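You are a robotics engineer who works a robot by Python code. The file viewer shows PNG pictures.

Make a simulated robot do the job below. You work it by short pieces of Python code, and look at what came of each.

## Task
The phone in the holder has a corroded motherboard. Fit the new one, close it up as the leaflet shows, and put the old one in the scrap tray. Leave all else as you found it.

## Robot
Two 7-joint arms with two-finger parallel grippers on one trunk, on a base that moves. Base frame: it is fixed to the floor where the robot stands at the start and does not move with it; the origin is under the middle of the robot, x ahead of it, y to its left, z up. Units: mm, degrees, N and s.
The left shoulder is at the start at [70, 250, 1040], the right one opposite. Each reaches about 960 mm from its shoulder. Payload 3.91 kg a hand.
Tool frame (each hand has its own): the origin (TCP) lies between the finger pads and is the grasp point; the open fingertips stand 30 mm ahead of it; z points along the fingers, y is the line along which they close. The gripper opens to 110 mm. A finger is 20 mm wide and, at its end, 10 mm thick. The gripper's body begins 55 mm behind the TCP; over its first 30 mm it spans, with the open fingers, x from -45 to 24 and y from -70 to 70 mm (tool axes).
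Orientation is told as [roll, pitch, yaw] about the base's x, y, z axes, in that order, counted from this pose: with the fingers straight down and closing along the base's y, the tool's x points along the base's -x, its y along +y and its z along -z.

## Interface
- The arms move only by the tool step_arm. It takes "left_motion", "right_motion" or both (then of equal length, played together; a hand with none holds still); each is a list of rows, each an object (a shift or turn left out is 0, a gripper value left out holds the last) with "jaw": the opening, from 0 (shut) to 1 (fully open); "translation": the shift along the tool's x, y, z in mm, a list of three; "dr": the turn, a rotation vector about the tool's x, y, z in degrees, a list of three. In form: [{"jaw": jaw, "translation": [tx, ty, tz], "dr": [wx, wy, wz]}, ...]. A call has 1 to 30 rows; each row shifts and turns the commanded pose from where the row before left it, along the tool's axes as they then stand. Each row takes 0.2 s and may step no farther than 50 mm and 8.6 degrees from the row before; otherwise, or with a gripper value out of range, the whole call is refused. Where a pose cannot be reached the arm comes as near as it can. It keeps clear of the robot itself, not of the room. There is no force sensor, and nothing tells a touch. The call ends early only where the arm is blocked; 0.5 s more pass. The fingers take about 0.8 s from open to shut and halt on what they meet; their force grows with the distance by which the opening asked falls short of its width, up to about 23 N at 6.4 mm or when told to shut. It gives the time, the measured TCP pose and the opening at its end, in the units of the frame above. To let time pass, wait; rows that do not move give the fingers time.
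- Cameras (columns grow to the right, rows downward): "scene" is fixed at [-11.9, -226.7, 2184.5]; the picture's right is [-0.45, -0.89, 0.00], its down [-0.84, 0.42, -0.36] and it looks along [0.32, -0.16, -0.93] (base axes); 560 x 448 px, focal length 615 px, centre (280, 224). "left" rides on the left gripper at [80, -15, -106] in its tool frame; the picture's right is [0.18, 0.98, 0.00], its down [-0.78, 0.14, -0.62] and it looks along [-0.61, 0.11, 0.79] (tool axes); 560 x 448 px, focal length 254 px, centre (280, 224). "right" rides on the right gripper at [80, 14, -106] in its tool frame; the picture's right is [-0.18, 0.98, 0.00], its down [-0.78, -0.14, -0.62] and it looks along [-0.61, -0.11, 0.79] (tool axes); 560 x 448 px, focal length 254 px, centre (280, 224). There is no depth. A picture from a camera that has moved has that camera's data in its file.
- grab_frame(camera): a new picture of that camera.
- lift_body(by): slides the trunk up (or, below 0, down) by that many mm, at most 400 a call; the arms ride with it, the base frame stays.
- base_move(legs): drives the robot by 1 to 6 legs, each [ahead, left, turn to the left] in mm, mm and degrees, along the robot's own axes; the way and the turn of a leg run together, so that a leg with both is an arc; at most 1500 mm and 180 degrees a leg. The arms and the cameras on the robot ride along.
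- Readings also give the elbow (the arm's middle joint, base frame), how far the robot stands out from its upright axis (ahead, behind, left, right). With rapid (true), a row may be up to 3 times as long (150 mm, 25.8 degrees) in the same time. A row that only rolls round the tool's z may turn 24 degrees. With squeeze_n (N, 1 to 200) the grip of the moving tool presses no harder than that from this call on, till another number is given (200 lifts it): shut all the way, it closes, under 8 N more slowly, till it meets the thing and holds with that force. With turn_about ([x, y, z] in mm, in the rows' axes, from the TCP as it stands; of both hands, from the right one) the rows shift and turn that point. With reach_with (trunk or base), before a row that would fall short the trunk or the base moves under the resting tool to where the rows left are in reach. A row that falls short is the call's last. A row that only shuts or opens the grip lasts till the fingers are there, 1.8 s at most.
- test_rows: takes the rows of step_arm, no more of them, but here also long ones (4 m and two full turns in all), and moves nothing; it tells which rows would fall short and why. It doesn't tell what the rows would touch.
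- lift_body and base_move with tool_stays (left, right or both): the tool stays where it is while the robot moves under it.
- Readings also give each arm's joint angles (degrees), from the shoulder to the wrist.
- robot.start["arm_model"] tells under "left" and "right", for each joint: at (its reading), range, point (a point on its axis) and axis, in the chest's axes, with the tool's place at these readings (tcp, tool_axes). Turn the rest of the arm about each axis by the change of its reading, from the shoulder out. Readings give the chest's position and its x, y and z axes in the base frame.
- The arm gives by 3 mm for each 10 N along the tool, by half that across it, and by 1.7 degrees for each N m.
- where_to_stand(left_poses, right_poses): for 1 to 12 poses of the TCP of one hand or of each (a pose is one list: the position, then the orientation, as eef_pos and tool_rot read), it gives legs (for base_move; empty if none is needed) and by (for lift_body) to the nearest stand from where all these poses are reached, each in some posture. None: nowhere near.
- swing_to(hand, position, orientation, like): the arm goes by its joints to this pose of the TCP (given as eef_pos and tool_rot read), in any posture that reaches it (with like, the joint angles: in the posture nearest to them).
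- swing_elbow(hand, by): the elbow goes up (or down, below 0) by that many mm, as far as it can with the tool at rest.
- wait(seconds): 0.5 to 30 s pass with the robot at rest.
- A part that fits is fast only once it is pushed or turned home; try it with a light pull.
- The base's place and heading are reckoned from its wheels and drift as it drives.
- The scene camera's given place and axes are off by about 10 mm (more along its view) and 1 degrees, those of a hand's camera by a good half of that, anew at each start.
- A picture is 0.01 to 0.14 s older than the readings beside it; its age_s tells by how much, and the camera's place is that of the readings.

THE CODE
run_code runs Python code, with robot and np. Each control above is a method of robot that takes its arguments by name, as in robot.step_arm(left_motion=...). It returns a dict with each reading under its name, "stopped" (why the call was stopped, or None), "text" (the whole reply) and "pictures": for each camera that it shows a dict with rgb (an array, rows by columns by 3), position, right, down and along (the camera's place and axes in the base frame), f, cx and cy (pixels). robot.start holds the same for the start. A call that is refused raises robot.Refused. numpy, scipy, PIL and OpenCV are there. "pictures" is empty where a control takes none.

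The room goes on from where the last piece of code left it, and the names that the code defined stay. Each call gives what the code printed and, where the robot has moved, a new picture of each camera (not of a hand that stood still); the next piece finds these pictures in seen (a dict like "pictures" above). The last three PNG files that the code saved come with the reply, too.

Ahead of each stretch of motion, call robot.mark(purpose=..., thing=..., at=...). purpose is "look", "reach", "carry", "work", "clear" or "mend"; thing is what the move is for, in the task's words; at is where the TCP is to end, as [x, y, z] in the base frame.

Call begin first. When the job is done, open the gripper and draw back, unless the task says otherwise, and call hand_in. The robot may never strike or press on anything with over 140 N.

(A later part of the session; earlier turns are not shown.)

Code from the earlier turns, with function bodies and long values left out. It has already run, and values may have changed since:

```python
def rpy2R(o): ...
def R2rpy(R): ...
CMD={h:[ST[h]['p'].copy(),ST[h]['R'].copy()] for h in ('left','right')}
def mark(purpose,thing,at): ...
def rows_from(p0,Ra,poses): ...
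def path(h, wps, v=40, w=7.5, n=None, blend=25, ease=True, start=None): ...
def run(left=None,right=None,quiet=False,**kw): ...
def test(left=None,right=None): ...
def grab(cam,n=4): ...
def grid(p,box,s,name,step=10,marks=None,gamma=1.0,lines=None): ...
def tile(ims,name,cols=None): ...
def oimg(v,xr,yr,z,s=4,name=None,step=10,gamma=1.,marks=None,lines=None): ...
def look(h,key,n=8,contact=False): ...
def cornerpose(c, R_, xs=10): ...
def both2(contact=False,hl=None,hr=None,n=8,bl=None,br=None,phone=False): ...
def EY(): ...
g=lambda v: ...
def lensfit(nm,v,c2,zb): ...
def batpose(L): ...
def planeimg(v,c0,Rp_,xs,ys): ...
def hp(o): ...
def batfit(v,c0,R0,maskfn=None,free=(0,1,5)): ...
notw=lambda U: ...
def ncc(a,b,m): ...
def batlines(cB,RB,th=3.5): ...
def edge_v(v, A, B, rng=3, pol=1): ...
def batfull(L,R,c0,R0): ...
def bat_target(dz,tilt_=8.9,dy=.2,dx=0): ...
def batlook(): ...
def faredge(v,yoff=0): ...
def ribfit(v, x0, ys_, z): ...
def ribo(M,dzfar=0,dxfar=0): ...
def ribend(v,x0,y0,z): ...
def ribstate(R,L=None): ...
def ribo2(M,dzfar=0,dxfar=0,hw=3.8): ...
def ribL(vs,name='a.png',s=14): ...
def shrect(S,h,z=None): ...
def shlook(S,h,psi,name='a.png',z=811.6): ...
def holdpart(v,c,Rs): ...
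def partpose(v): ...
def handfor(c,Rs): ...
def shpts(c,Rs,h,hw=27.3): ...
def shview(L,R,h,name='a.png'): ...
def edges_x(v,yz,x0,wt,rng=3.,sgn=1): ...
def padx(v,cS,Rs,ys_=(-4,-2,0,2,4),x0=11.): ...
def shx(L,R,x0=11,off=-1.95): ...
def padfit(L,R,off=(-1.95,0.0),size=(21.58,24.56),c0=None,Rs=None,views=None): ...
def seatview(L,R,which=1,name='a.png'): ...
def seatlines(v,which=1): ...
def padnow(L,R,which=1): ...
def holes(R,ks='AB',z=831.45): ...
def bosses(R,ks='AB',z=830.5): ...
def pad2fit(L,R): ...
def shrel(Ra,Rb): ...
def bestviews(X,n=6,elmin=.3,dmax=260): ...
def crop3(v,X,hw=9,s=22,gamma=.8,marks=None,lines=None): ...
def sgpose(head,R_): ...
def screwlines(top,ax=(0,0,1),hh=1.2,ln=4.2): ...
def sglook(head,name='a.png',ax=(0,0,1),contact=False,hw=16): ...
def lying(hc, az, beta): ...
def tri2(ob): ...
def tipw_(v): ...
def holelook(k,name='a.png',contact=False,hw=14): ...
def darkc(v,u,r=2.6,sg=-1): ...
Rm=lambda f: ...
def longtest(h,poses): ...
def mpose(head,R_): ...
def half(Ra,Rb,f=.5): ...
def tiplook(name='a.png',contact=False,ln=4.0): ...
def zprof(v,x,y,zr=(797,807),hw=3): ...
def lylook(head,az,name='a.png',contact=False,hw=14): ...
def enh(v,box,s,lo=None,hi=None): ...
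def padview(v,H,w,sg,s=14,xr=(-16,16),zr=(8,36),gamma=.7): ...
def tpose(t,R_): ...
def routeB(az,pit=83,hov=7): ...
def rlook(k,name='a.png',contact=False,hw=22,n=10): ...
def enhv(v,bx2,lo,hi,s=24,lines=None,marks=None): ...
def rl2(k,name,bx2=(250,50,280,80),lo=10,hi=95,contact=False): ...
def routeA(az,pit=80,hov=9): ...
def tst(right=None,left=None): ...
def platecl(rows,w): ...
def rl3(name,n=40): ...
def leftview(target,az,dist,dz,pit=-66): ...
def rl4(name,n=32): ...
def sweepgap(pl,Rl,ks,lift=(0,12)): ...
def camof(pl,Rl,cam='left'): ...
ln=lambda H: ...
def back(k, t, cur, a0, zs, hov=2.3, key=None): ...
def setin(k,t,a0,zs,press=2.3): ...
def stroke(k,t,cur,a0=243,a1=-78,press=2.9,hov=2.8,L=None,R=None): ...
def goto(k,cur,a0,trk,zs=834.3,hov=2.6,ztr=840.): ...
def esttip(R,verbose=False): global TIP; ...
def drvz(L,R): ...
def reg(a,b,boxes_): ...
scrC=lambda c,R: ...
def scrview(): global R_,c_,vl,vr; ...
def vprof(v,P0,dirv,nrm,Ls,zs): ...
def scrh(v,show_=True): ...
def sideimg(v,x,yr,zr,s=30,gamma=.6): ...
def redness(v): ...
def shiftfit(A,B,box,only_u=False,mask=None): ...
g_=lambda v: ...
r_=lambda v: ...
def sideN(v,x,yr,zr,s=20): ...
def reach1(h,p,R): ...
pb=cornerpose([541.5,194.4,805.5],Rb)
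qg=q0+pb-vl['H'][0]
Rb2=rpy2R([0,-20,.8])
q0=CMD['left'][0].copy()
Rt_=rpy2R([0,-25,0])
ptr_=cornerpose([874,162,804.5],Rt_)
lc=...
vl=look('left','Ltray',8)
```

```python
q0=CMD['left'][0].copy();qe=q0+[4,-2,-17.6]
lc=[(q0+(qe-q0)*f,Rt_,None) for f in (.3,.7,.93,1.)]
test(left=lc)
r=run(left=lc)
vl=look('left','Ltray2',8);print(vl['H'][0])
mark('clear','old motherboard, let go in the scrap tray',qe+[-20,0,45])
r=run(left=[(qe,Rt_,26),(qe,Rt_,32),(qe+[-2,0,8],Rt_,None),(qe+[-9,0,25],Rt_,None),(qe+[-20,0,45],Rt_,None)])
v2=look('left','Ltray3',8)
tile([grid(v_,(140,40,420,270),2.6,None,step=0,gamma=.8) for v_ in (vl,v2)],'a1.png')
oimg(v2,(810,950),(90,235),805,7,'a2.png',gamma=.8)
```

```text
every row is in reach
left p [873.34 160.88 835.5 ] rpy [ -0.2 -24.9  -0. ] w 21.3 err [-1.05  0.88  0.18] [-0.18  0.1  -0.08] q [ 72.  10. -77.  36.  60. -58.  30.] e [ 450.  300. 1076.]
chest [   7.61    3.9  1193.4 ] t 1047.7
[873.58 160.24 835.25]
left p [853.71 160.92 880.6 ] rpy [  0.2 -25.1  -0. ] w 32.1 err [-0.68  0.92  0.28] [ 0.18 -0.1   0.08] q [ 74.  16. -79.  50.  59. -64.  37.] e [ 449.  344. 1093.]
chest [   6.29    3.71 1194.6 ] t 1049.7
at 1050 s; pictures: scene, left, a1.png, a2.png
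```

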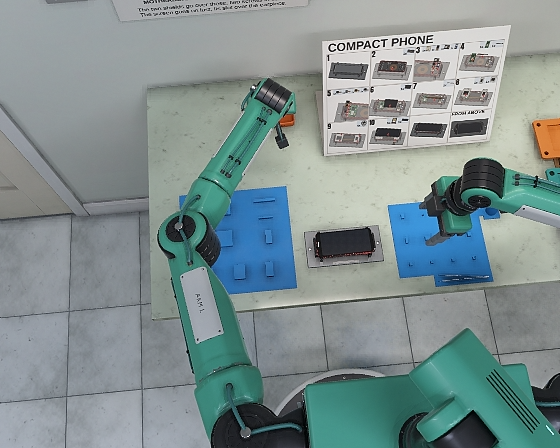

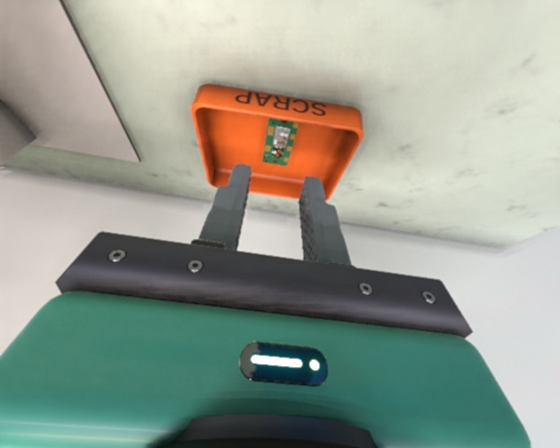

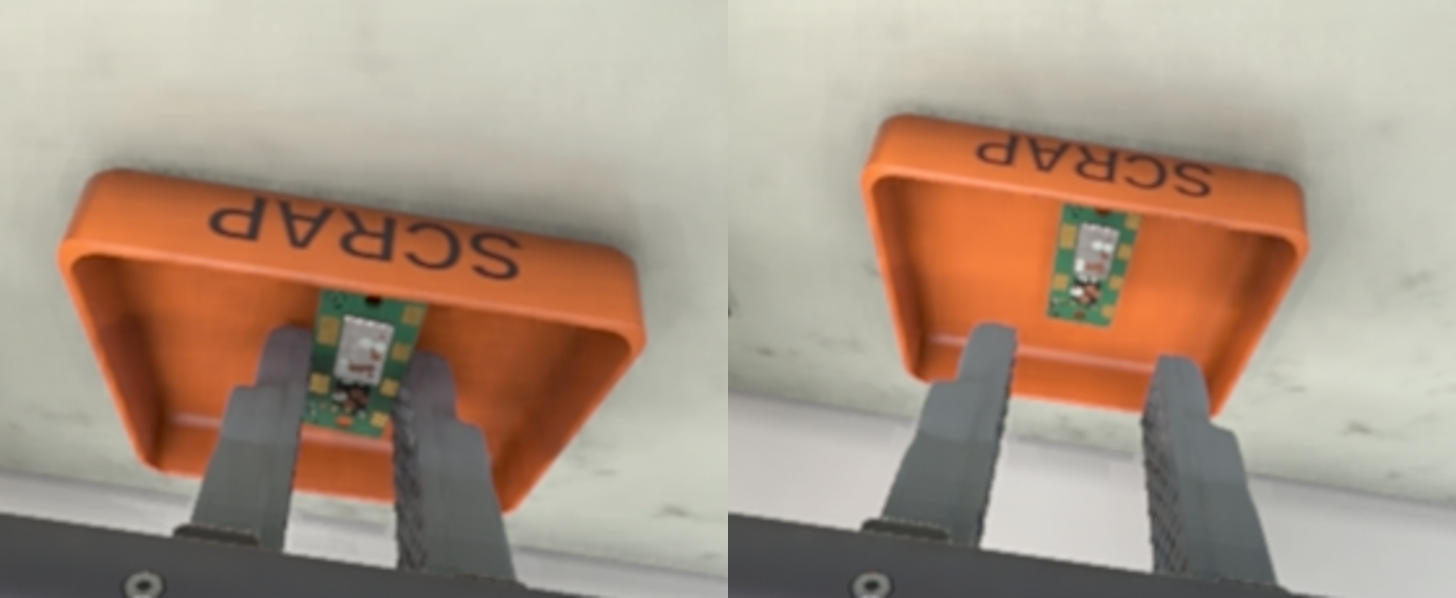

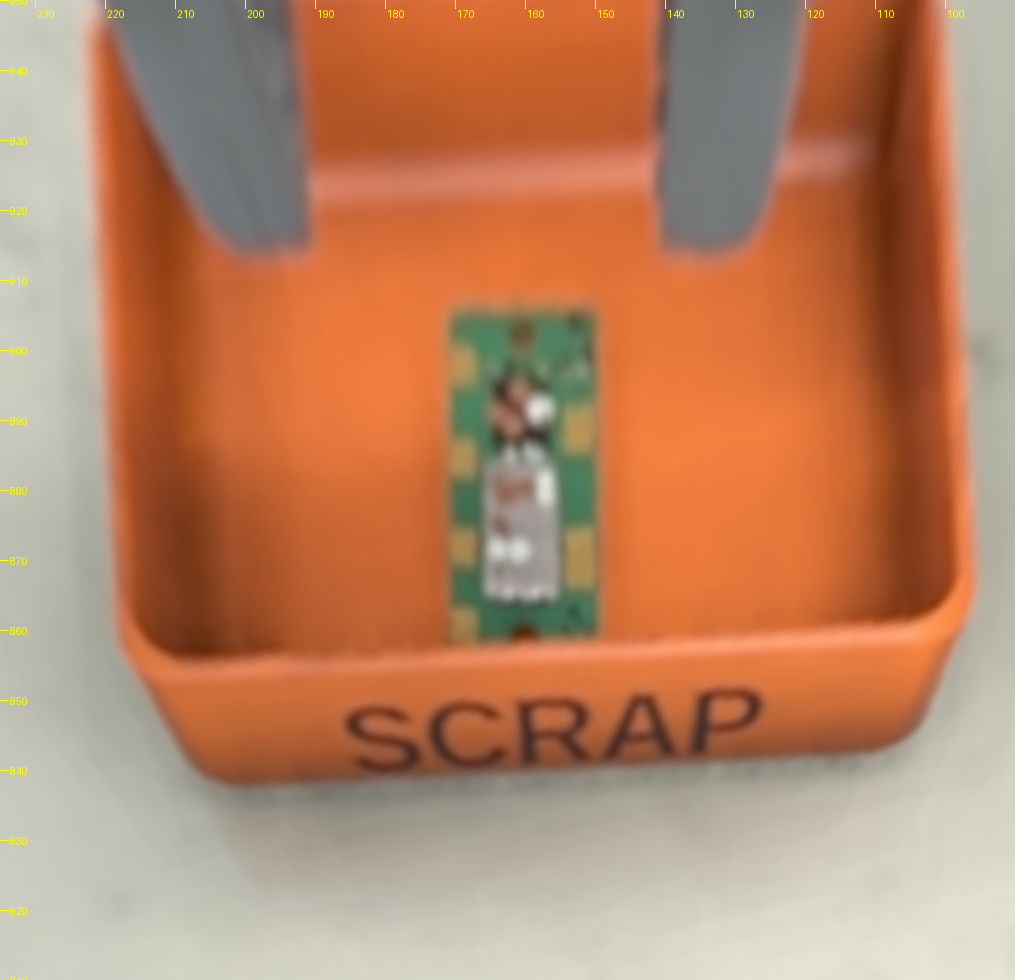

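```python
pe=np.array([560,280,985.]);Re=rpy2R([0,-5,0])
lc=path('left',[(CMD['left'][0]+[-50,10,45],Rt_,80),(pe,Re)],v=40,blend=25)
test(left=lc)
mark('clear','hands, drawn back from the bench',pe)
r=run(left=lc)
vl,vr=both2()
sc=grab('scene',8);s0=robot.start['pictures']['scene']
tile([grid(v_,(140,20,560,330),2.2,None,step=0) for v_ in (s0,sc)],'a1.png',cols=1)
grid(vl,(0,0,560,300),2.4,'a2.png',step=0,gamma=.8)
grid(vr,(100,0,460,280),3.4,'a3.png',step=0,gamma=.8)
```

```text
every row is in reach
left p [558.01 279.74 985.8 ] rpy [ 0.1 -4.9  0.1] w 79.7 err [-1.99 -0.26  0.8 ] [0.1  0.1  0.11] q [ 76.  55. -75. 112.  79. -93.  55.] e [ 309.  571. 1141.]
chest [   5.25    4.17 1194.5 ] t 1052.2
L [557.45 280.14 985.7 ] [ 0.   -4.99  0.11] 26 R [ 489.35 -149.95  984.67] [ -0.39 -14.9   90.06] 15 PD [0.13 0.27 0.19] ['riyL', 'roxN', 'riyR']
at 1052 s; pictures: scene, left, a1.png, a2.png, a3.png
```

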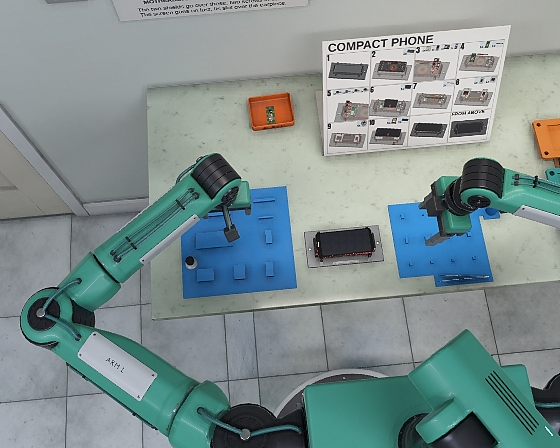

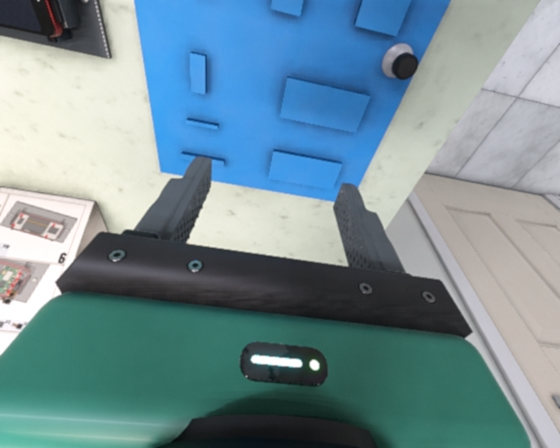

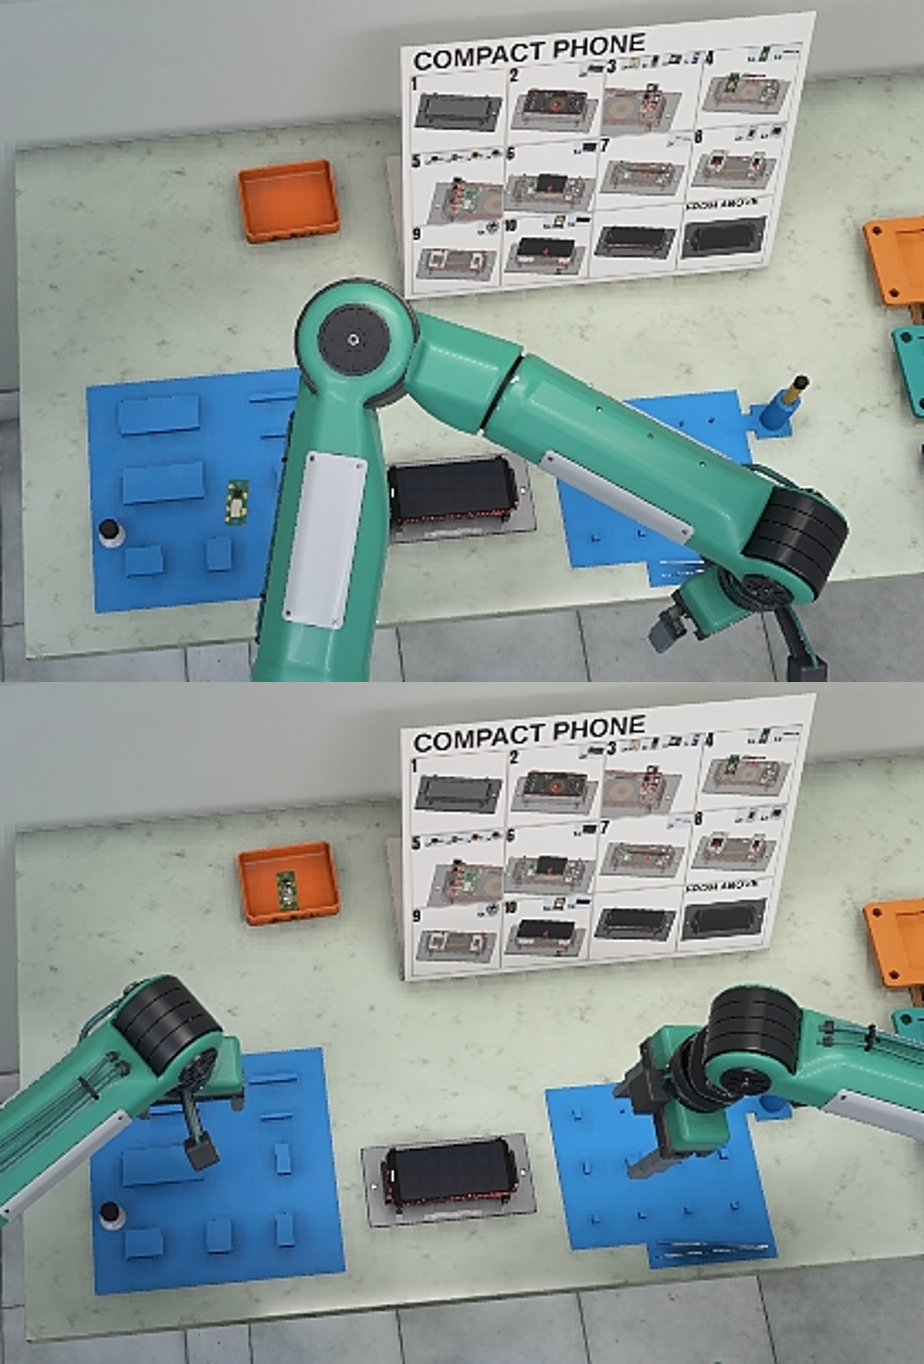

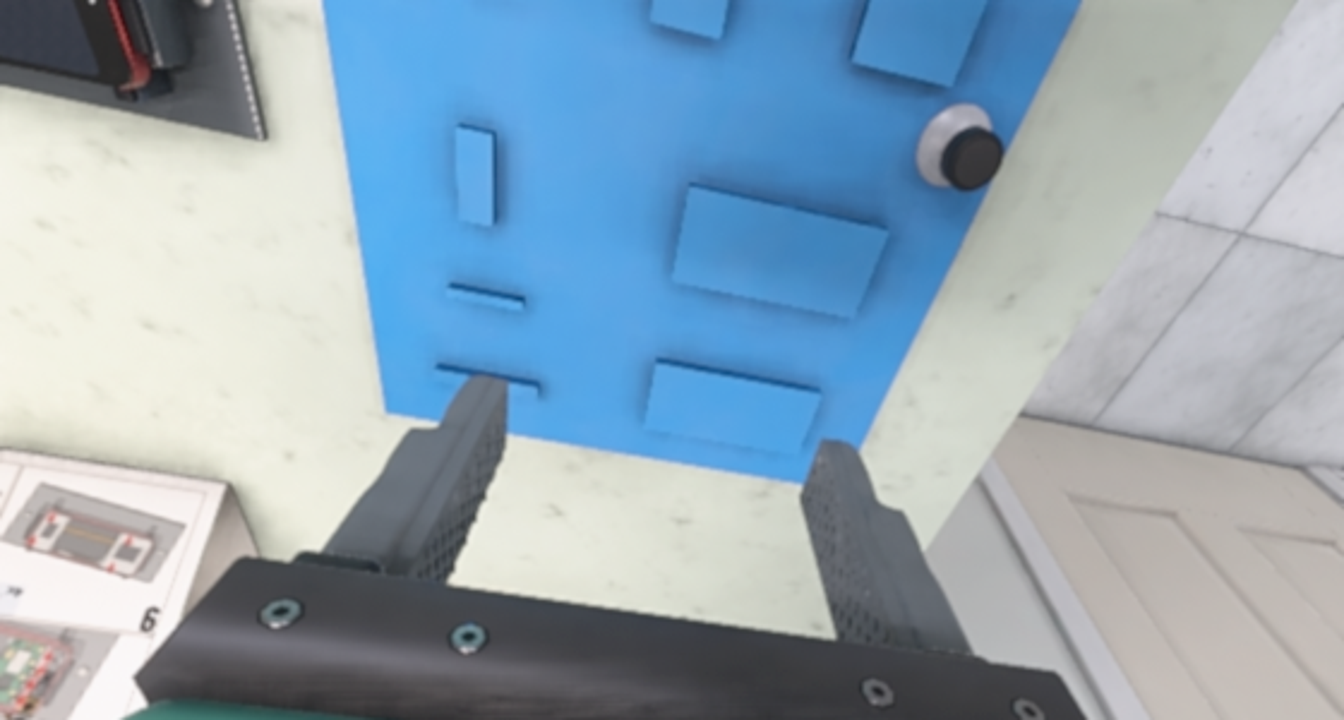

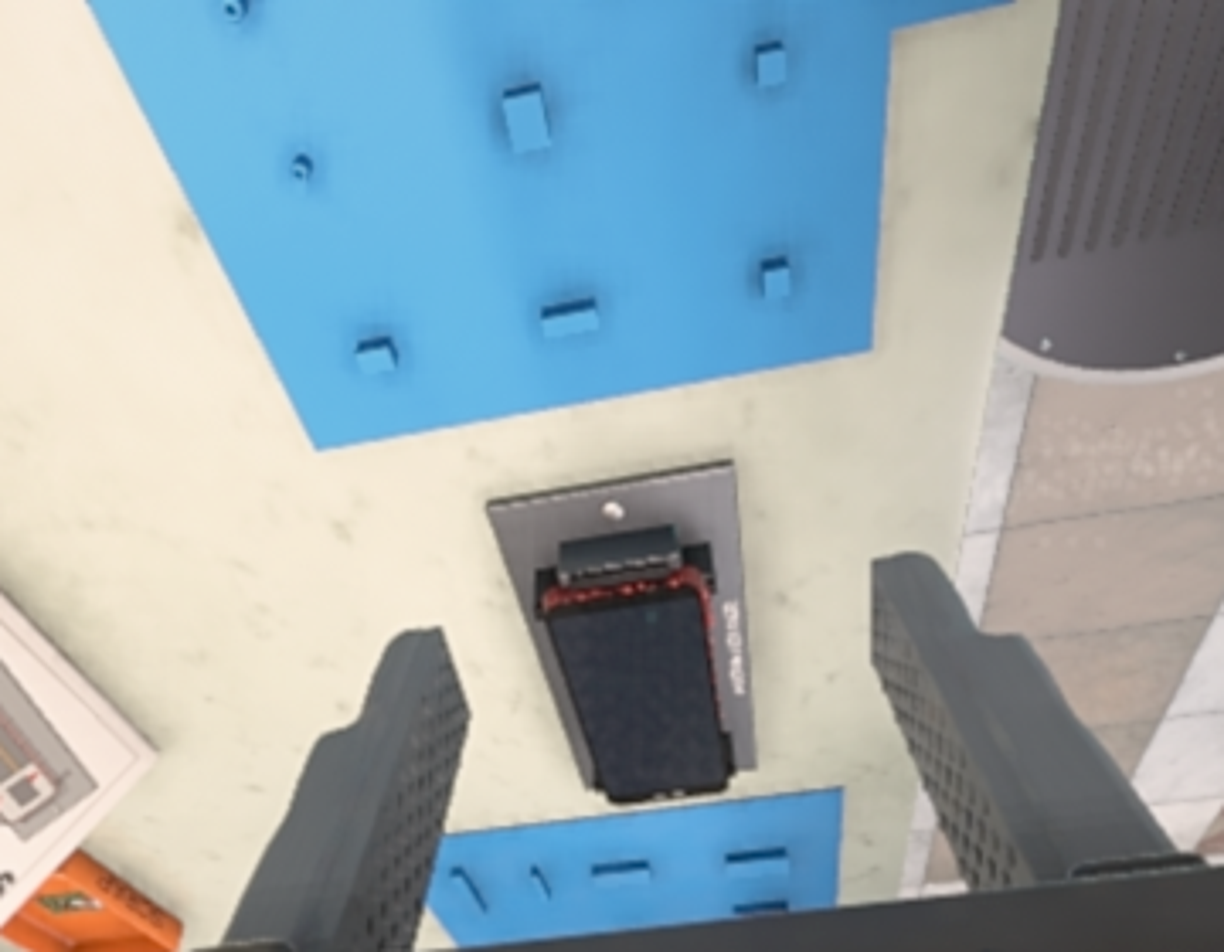

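```python
pe=np.array([360,-185,995.])
rc=path('right',[(pe,CMD['right'][1],80)],v=35)
t_=robot.test_rows(right_motion=rows_from(*CMD['right'],rc))['text'];print(t_)
if 'every row' in t_:
    mark('clear','hands, drawn back from the bench',pe)
    r=run(right=rc)
sc=grab('scene',8)
tile([grid(v_,(370,160,560,310),4,None,step=0) for v_ in (s0,sc)],'a1.png')
```

```text
every row is in reach
right p [ 360.32 -186.28  995.7 ] rpy [ -0.5 -14.8  90. ] w 79.9 err [ 0.32 -1.28  0.7 ] [-0.2  -0.48 -0.13] q [ 70.  62. -71. 143.  87. -83. -11.] e [ 263. -589. 1133.]
chest [   4.88    4.03 1194.5 ] t 1053.8
at 1054 s; pictures: scene, right, a1.png
```

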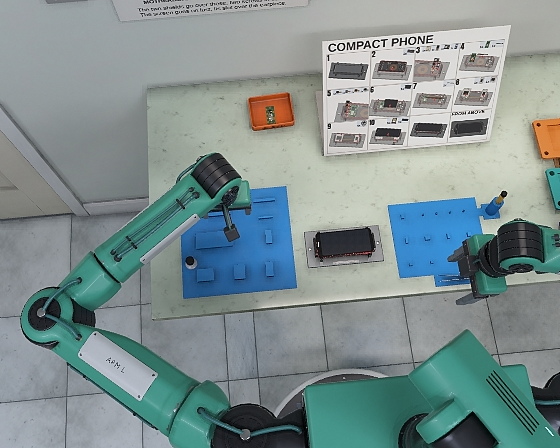

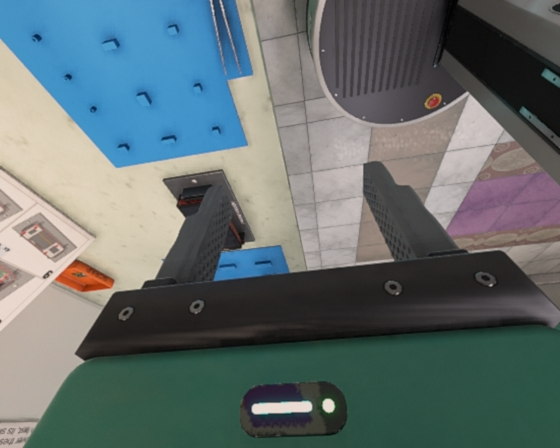

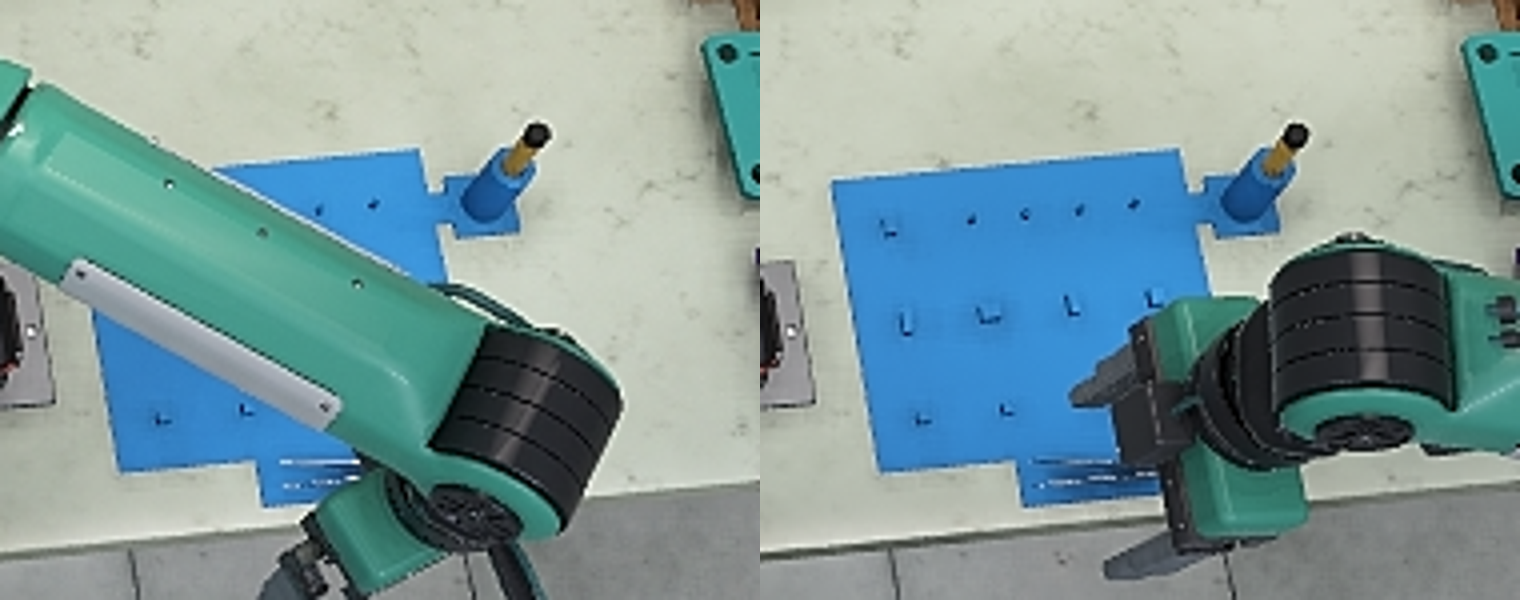

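Request:
hand_in()

```text
Handed in.
```

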